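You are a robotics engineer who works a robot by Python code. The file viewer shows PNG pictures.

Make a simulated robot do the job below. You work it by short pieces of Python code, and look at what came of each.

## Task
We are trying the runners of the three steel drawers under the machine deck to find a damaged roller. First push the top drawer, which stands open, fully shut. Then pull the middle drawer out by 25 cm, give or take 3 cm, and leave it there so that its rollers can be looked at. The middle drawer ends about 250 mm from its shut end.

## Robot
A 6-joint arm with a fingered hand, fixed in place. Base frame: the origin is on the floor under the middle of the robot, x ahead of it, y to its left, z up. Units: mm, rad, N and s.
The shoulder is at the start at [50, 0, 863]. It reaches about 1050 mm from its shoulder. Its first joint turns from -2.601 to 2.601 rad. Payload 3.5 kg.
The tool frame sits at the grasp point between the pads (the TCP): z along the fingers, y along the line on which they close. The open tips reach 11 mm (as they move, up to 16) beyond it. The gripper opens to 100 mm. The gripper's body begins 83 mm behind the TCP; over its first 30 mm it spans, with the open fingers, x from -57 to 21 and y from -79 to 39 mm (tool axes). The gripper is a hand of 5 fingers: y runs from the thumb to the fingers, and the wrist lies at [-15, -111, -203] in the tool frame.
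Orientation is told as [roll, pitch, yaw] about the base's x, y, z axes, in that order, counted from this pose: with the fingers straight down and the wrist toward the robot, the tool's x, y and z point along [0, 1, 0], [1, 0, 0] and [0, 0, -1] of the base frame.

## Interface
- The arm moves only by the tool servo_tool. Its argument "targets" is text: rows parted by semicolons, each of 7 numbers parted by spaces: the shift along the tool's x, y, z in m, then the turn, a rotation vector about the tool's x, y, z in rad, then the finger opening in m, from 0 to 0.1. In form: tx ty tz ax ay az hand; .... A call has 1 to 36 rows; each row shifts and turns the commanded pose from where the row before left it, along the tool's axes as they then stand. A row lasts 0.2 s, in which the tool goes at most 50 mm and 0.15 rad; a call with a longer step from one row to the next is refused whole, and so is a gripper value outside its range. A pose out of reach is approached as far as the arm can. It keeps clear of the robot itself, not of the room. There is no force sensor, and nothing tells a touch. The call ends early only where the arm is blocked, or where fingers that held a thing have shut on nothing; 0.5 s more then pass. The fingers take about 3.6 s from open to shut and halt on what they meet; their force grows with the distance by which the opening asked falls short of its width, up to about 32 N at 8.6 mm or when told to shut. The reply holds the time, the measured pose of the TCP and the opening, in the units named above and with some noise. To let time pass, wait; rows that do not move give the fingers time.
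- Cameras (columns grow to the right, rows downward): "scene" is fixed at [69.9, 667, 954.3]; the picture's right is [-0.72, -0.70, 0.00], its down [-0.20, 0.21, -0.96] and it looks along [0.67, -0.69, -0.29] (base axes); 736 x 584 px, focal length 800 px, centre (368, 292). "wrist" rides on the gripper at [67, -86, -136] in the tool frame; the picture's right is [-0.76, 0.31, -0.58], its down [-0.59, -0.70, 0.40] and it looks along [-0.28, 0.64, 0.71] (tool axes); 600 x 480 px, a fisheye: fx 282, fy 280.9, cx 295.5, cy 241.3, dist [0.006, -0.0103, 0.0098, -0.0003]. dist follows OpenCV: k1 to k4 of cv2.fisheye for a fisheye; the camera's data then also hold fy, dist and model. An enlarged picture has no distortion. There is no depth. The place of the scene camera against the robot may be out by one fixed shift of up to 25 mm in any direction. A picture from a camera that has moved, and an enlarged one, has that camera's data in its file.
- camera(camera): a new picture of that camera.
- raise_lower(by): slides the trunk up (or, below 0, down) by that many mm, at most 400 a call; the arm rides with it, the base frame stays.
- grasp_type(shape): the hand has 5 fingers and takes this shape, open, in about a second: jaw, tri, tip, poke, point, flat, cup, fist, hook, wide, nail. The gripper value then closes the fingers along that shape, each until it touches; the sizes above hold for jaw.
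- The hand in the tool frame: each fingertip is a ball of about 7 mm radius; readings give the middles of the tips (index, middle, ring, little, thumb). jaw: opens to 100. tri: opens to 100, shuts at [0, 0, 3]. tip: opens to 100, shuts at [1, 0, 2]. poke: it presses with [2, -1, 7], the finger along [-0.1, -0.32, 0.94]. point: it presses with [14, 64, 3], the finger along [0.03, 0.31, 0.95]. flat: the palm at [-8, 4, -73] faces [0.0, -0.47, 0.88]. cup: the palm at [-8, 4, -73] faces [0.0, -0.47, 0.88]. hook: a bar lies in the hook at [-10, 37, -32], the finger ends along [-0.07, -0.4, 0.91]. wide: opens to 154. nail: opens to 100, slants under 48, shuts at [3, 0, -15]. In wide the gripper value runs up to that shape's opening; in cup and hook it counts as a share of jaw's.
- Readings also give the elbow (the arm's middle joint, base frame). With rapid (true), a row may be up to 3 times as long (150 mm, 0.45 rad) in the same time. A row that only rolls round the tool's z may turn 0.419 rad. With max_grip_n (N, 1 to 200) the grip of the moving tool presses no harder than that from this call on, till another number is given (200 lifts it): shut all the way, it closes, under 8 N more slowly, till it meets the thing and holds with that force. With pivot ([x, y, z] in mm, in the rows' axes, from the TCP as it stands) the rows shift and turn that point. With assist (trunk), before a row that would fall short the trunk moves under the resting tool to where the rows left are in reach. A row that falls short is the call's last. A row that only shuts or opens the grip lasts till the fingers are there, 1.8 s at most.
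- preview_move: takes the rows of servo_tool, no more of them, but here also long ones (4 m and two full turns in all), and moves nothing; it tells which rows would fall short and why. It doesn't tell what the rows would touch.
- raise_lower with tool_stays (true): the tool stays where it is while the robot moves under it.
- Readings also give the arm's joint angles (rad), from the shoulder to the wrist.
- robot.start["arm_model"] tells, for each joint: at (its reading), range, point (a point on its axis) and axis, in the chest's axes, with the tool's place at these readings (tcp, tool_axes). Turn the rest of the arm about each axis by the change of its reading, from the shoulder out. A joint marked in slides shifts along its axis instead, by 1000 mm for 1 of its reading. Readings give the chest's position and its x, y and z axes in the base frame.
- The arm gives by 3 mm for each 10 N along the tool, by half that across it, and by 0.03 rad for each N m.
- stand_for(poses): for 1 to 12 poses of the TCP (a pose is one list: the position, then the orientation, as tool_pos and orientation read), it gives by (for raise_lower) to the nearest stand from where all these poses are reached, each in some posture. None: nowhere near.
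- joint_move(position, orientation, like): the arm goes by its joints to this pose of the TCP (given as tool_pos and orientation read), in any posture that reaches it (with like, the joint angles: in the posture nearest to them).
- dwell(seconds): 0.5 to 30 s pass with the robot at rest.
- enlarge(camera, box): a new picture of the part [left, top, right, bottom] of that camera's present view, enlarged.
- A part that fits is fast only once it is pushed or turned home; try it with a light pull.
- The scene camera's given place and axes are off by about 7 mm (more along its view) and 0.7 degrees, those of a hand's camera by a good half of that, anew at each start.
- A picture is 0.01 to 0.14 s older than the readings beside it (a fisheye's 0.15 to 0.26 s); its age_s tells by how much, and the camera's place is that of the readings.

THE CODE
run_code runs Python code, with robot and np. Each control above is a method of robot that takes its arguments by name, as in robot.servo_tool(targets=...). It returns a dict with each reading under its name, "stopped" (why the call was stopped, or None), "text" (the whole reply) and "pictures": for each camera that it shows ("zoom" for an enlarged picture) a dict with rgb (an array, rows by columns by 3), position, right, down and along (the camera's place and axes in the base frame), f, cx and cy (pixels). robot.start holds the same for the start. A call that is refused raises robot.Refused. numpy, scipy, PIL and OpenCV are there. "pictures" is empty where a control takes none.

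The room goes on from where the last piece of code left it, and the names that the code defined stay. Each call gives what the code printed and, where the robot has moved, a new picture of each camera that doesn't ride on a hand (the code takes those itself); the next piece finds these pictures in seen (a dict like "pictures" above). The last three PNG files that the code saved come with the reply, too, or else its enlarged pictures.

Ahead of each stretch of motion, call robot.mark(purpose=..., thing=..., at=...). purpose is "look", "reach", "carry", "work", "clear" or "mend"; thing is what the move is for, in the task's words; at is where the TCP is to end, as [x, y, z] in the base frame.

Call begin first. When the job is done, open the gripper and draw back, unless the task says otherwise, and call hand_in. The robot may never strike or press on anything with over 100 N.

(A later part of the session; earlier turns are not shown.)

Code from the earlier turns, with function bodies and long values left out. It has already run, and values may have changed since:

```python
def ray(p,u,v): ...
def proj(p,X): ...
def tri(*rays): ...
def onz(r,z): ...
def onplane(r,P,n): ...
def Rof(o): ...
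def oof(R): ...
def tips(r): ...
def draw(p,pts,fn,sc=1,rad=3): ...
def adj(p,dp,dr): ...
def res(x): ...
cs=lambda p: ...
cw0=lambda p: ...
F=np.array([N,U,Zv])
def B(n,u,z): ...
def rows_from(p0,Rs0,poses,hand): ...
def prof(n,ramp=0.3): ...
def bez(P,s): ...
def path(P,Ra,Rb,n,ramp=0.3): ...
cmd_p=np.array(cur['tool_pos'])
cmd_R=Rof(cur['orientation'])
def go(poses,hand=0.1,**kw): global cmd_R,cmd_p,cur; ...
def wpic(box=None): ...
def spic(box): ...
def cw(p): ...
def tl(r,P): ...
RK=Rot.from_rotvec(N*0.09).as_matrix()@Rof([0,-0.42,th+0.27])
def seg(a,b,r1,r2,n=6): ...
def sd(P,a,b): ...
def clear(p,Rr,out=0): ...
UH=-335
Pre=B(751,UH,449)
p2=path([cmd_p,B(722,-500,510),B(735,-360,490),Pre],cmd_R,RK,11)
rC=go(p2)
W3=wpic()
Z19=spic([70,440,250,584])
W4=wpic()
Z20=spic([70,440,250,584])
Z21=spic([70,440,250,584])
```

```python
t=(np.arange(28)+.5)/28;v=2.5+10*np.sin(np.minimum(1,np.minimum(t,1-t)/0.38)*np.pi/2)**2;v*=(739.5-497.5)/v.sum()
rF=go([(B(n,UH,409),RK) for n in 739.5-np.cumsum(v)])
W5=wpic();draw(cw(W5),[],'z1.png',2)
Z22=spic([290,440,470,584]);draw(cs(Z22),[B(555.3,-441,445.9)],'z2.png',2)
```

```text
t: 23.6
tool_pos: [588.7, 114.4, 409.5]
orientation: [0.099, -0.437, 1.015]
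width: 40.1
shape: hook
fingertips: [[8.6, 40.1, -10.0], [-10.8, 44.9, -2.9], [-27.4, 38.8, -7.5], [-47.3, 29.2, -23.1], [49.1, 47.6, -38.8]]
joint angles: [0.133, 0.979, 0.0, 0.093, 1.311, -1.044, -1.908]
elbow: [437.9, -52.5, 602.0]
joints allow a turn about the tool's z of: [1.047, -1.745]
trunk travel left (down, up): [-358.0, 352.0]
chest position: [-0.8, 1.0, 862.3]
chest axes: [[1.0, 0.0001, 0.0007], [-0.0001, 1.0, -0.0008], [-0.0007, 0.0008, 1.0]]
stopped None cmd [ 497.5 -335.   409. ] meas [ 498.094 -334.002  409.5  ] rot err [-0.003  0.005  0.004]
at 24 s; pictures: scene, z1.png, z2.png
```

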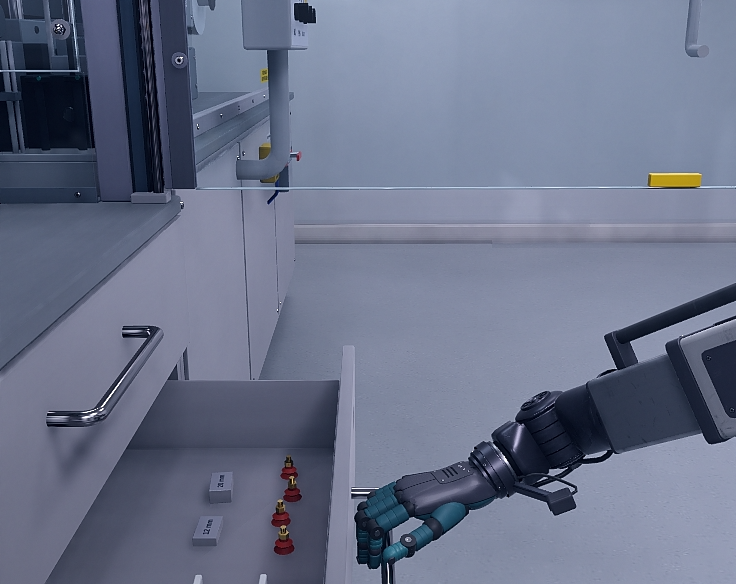

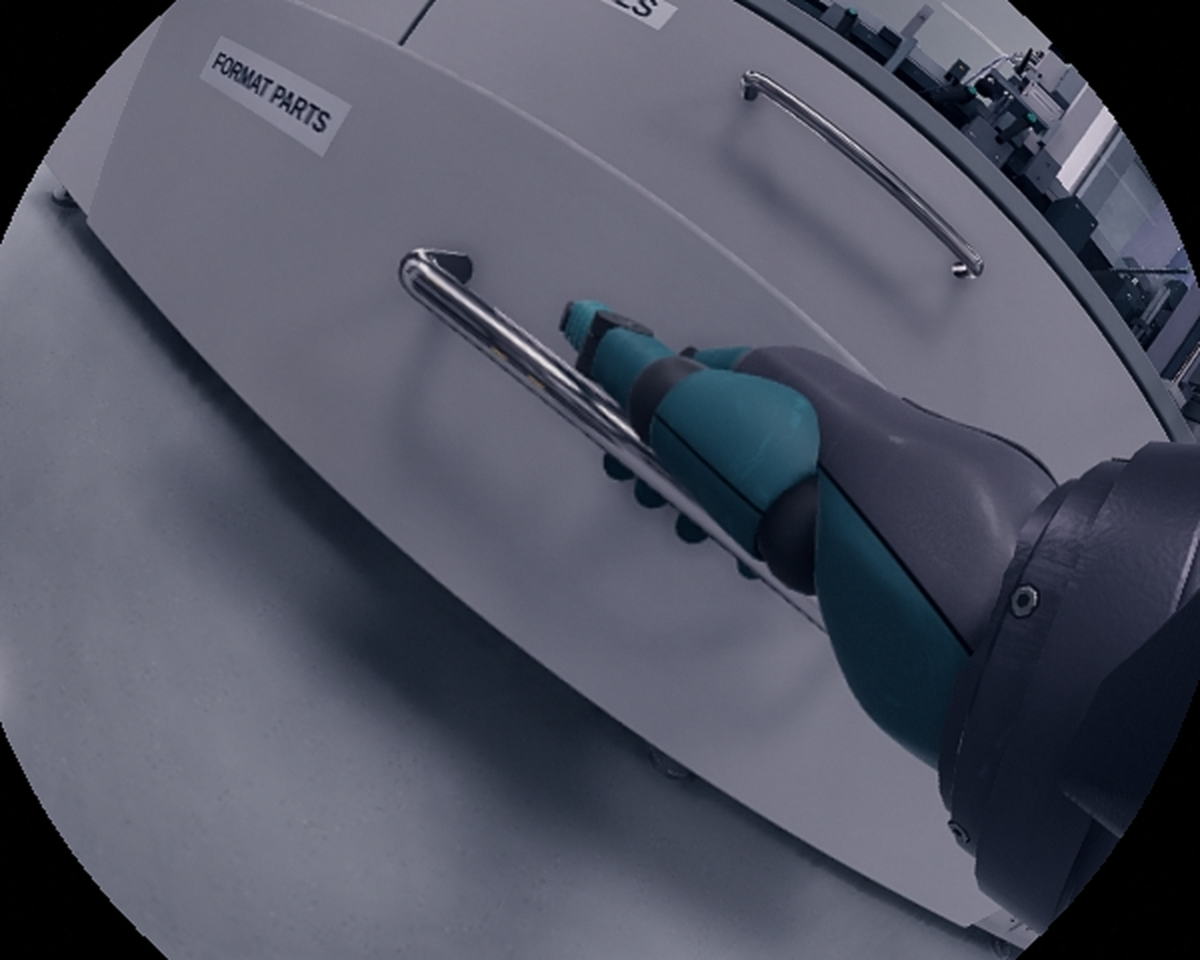

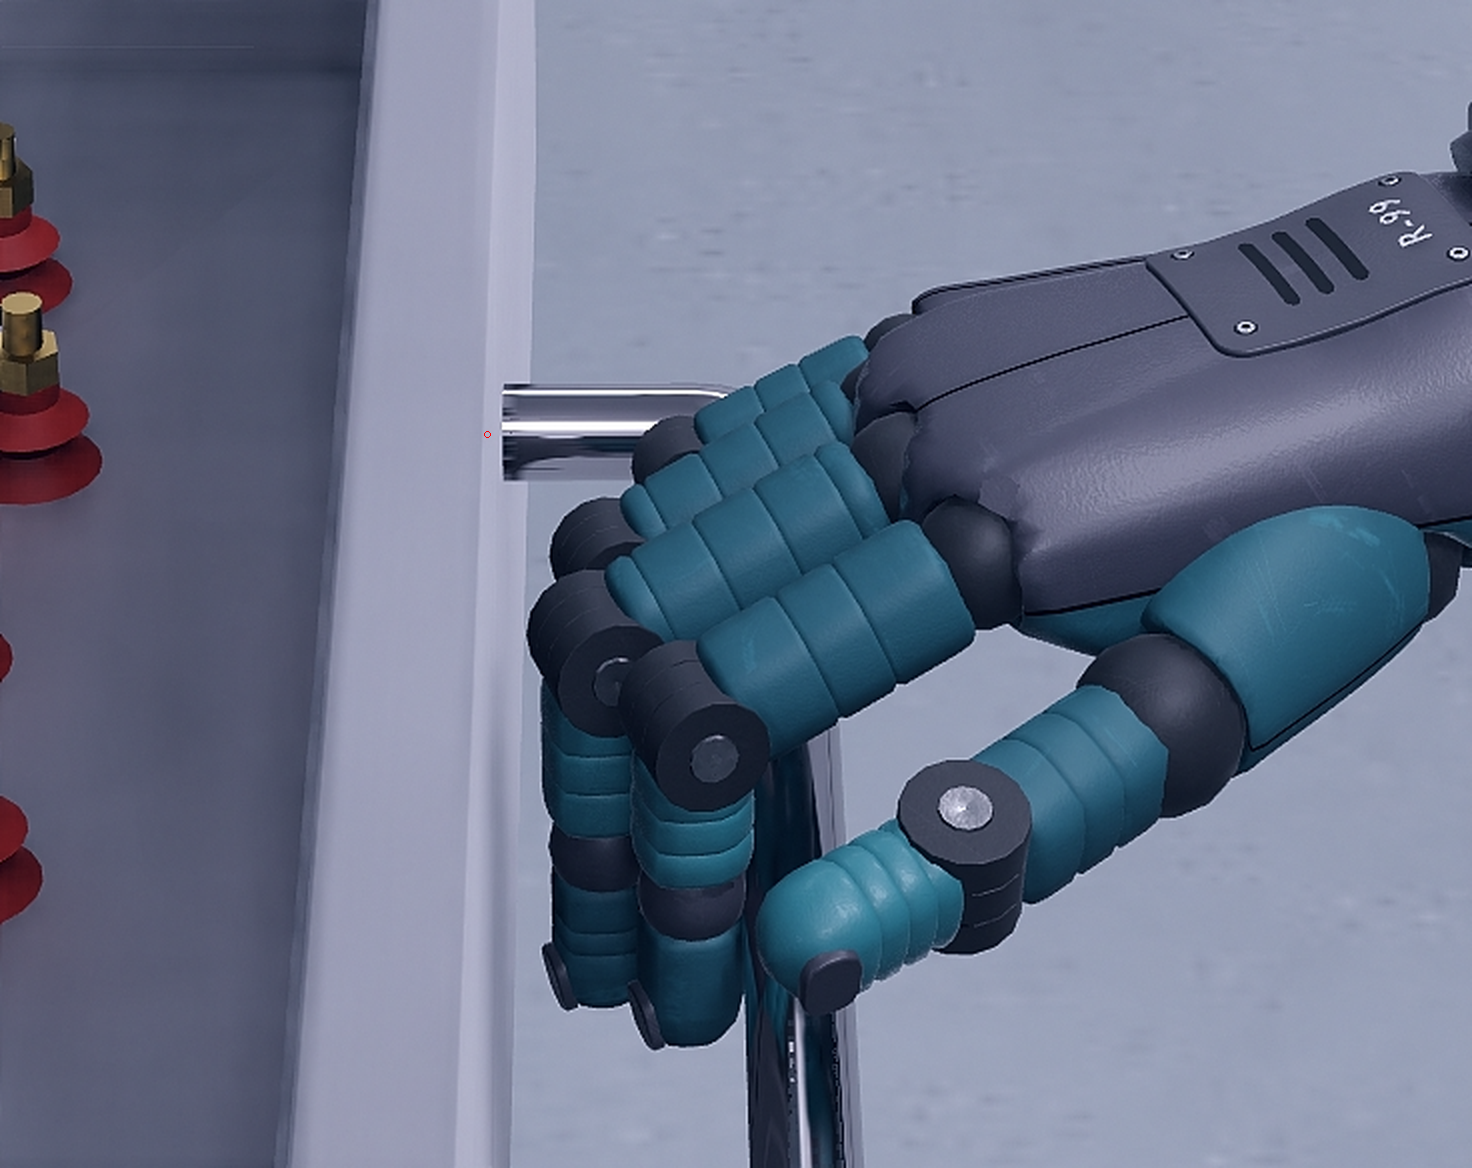

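```python
End=B(420,-410,520)
p3=[(B(n,UH,z),RK) for n,z in[(500.5,410),(501.5,416),(501.5,427),(501.5,440),(501,454)]]
s=np.cumsum([16,20,24,26,24,16,6]);s=s/s[-1]
p3+=[(p,RK) for p in bez([B(501,UH,454),B(495,-350,490),End],s)]
for p,Rr in p3: print((F@p).round(),clear(p,Rr,252.3))
pv=robot.preview_move(targets=rows_from(cmd_p,cmd_R,p3,0.1))['text'];print(pv)
if pv.startswith('every row'):
    robot.mark(purpose='clear',thing='middle drawer',at=End.round().tolist())
    rG=go(p3)
    Z23=spic([290,440,470,584]);draw(cs(Z23),[B(555.3,-441,445.9)],'z1.png',1)
    Z24=spic([100,310,220,520]);draw(cs(Z24),[],'z2.png',2)
    W6=wpic();draw(cw(W6),[],'z3.png',2)
```

```text
[ 501. -335.  410.] {'top': 272.2, 'mid': -0.0, 'face': 3.7}
[ 502. -335.  416.] {'top': 267.8, 'mid': 1.5, 'face': 2.7}
[ 502. -335.  427.] {'top': 261.2, 'mid': 3.6, 'face': 2.7}
[ 502. -335.  440.] {'top': 253.9, 'mid': 12.1, 'face': 2.7}
[ 501. -335.  454.] {'top': 246.8, 'mid': 23.1, 'face': 3.2}
[ 496. -342.  467.] {'top': 244.4, 'mid': 31.8, 'face': 8.0}
[ 486. -353.  481.] {'top': 247.6, 'mid': 41.0, 'face': 18.0}
[ 471. -367.  493.] {'top': 256.6, 'mid': 52.3, 'face': 32.9}
[ 454. -383.  504.] {'top': 269.9, 'mid': 65.4, 'face': 50.7}
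[ 436. -397.  513.] {'top': 284.1, 'mid': 79.0, 'face': 320.3}
[ 424. -406.  518.] {'top': 294.4, 'mid': 88.6, 'face': 332.1}
[ 420. -410.  520.] {'top': 298.3, 'mid': 92.3, 'face': 336.5}
every row is in reach
fingertips at the last pose, as now bent (base frame): [[597.0, 36.0, 547.0], [617.0, 33.0, 541.0], [629.0, 18.0, 541.0], [639.0, -6.0, 549.0], [562.0, 50.0, 580.0]]
t: 26.5
tool_pos: [585.5, 4.5, 520.2]
orientation: [0.097, -0.441, 1.013]
width: 40.1
shape: hook
fingertips: [[8.5, 40.5, -8.5], [-10.8, 44.9, -2.9], [-27.4, 38.8, -7.5], [-47.3, 29.2, -23.1], [49.1, 47.6, -38.8]]
joint angles: [0.353, 1.171, 0.0, 0.059, 1.159, -1.292, -1.784]
elbow: [428.0, -141.8, 691.0]
joints allow a turn about the tool's z of: [0.524, -1.571]
trunk travel left (down, up): [-358.0, 352.0]
chest position: [-0.9, 1.1, 863.7]
chest axes: [[1.0, 0.0, 0.0008], [0.0, 1.0, -0.0004], [-0.0008, 0.0004, 1.0]]
stopped None cmd [ 420. -410.  520.] meas [ 418.33  -409.672  520.2  ] rot err [-0.001  0.001  0.001]
at 26 s; pictures: scene, z1.png, z2.png, z3.png
```

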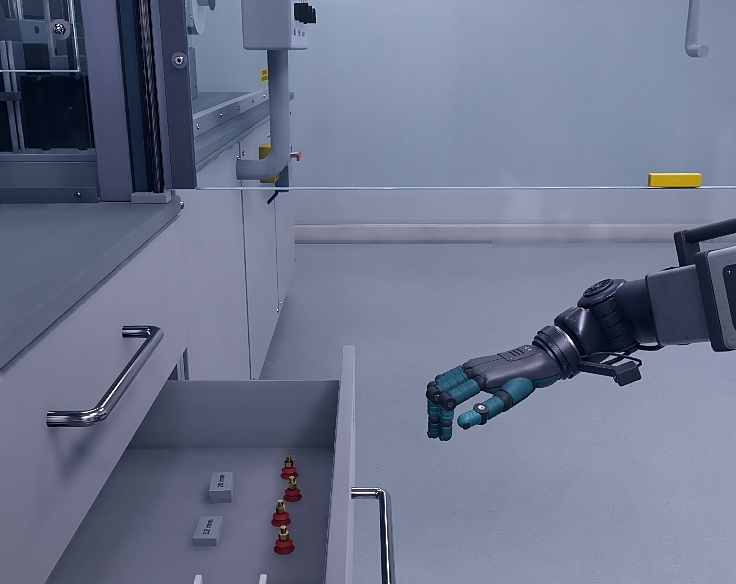

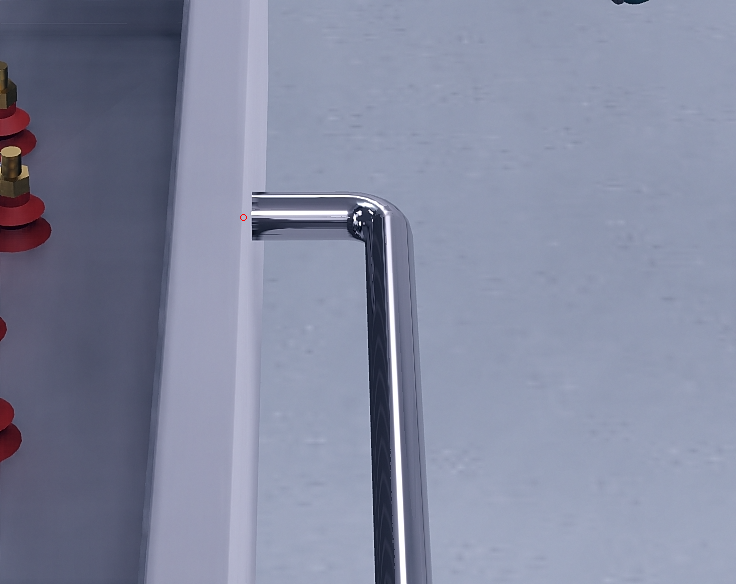

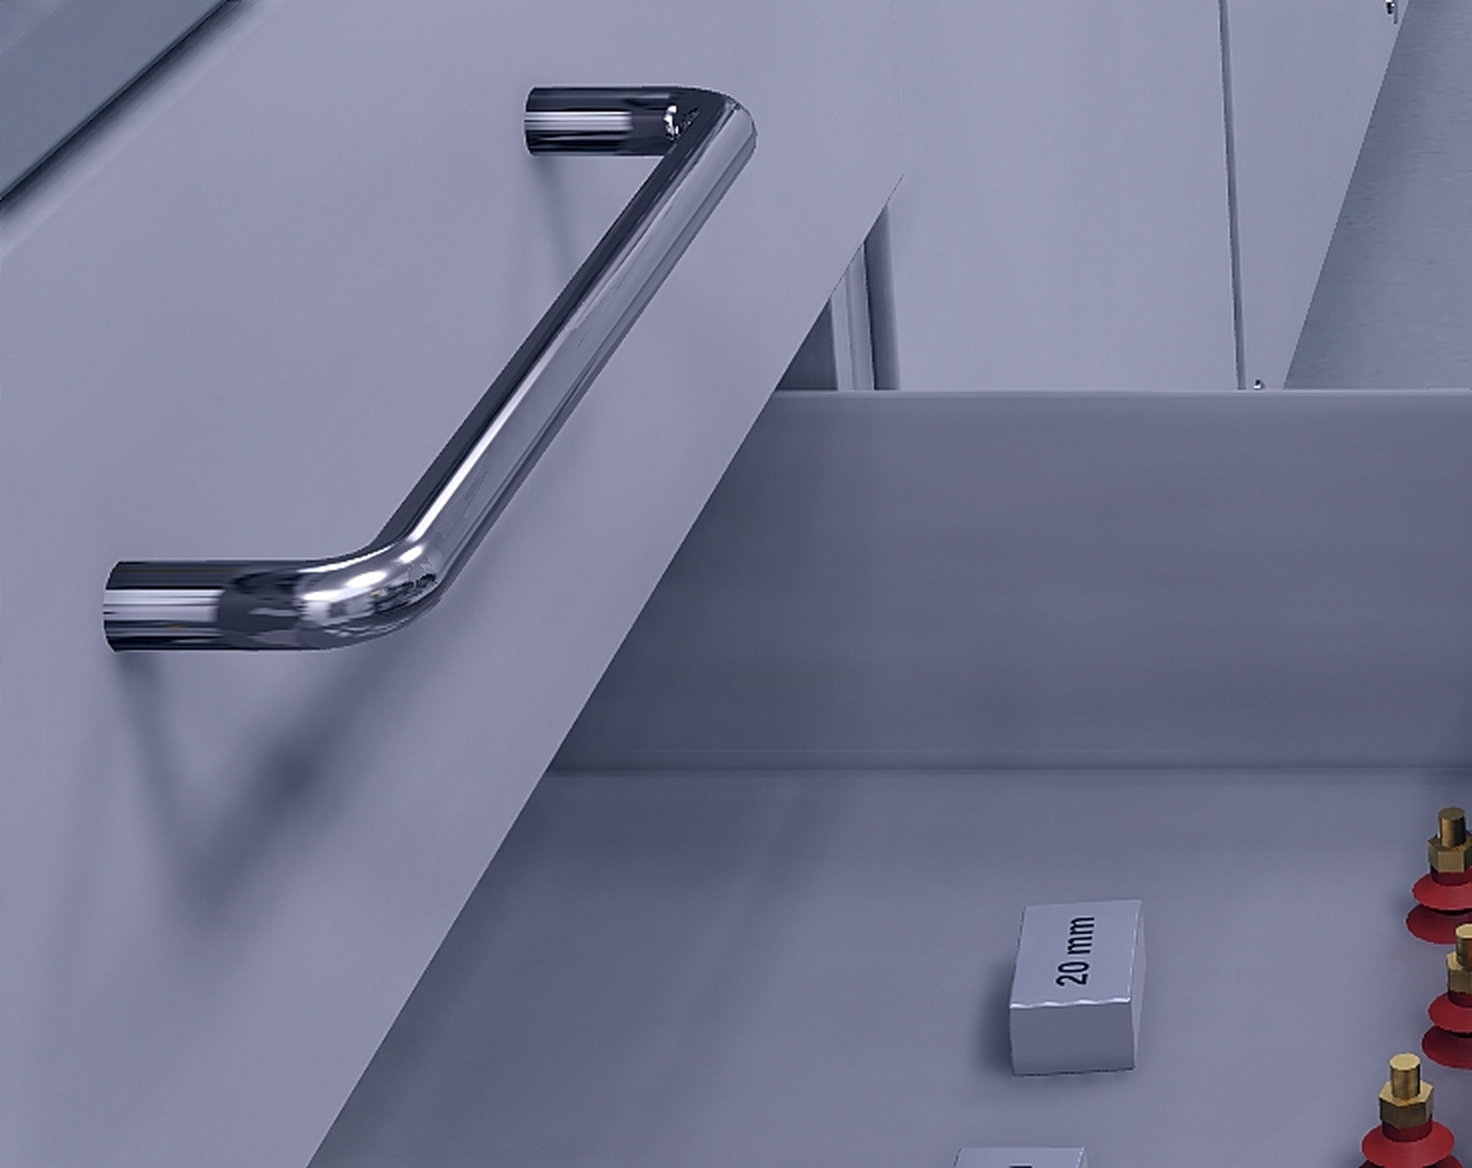

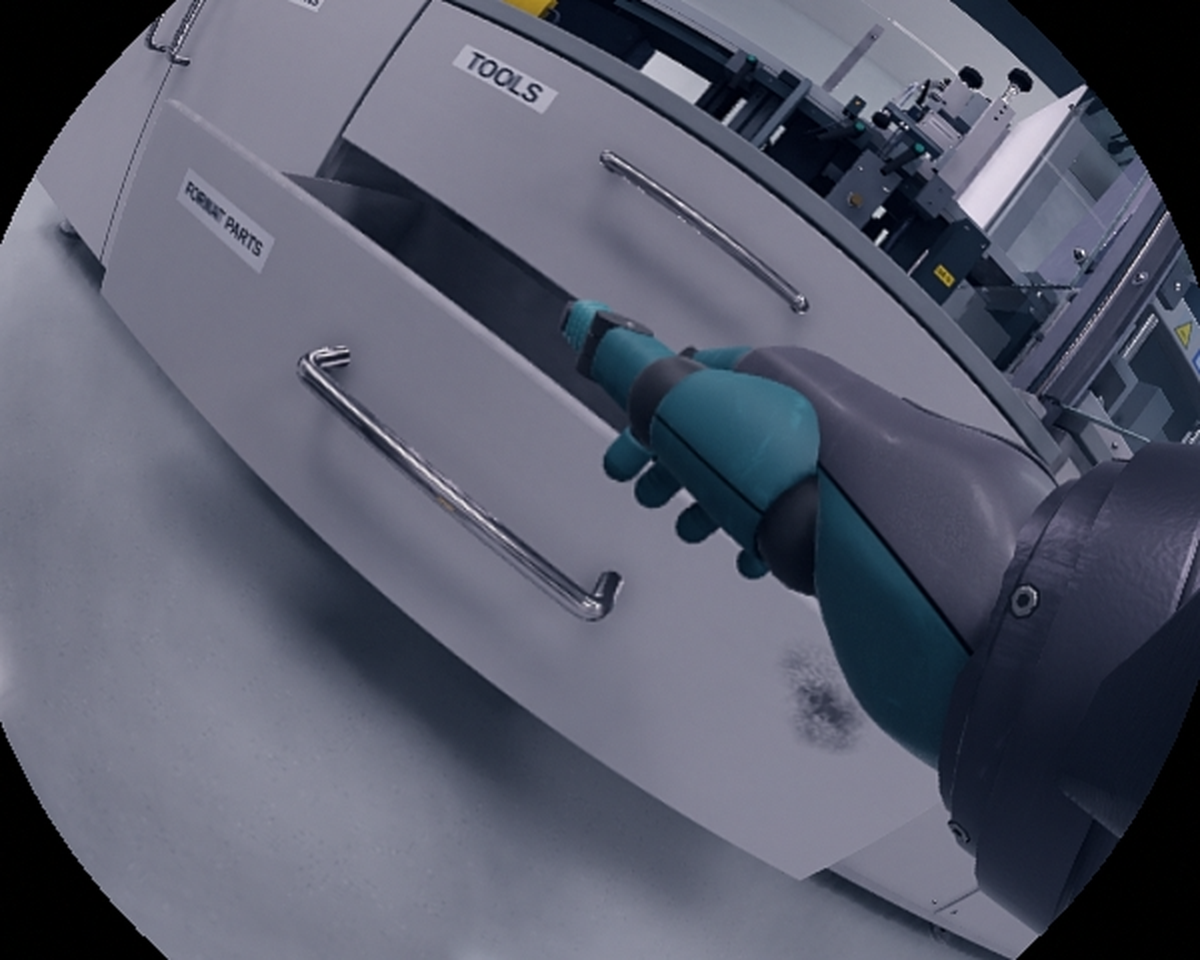

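Request:
hand_in()

```text
Handed in.
```

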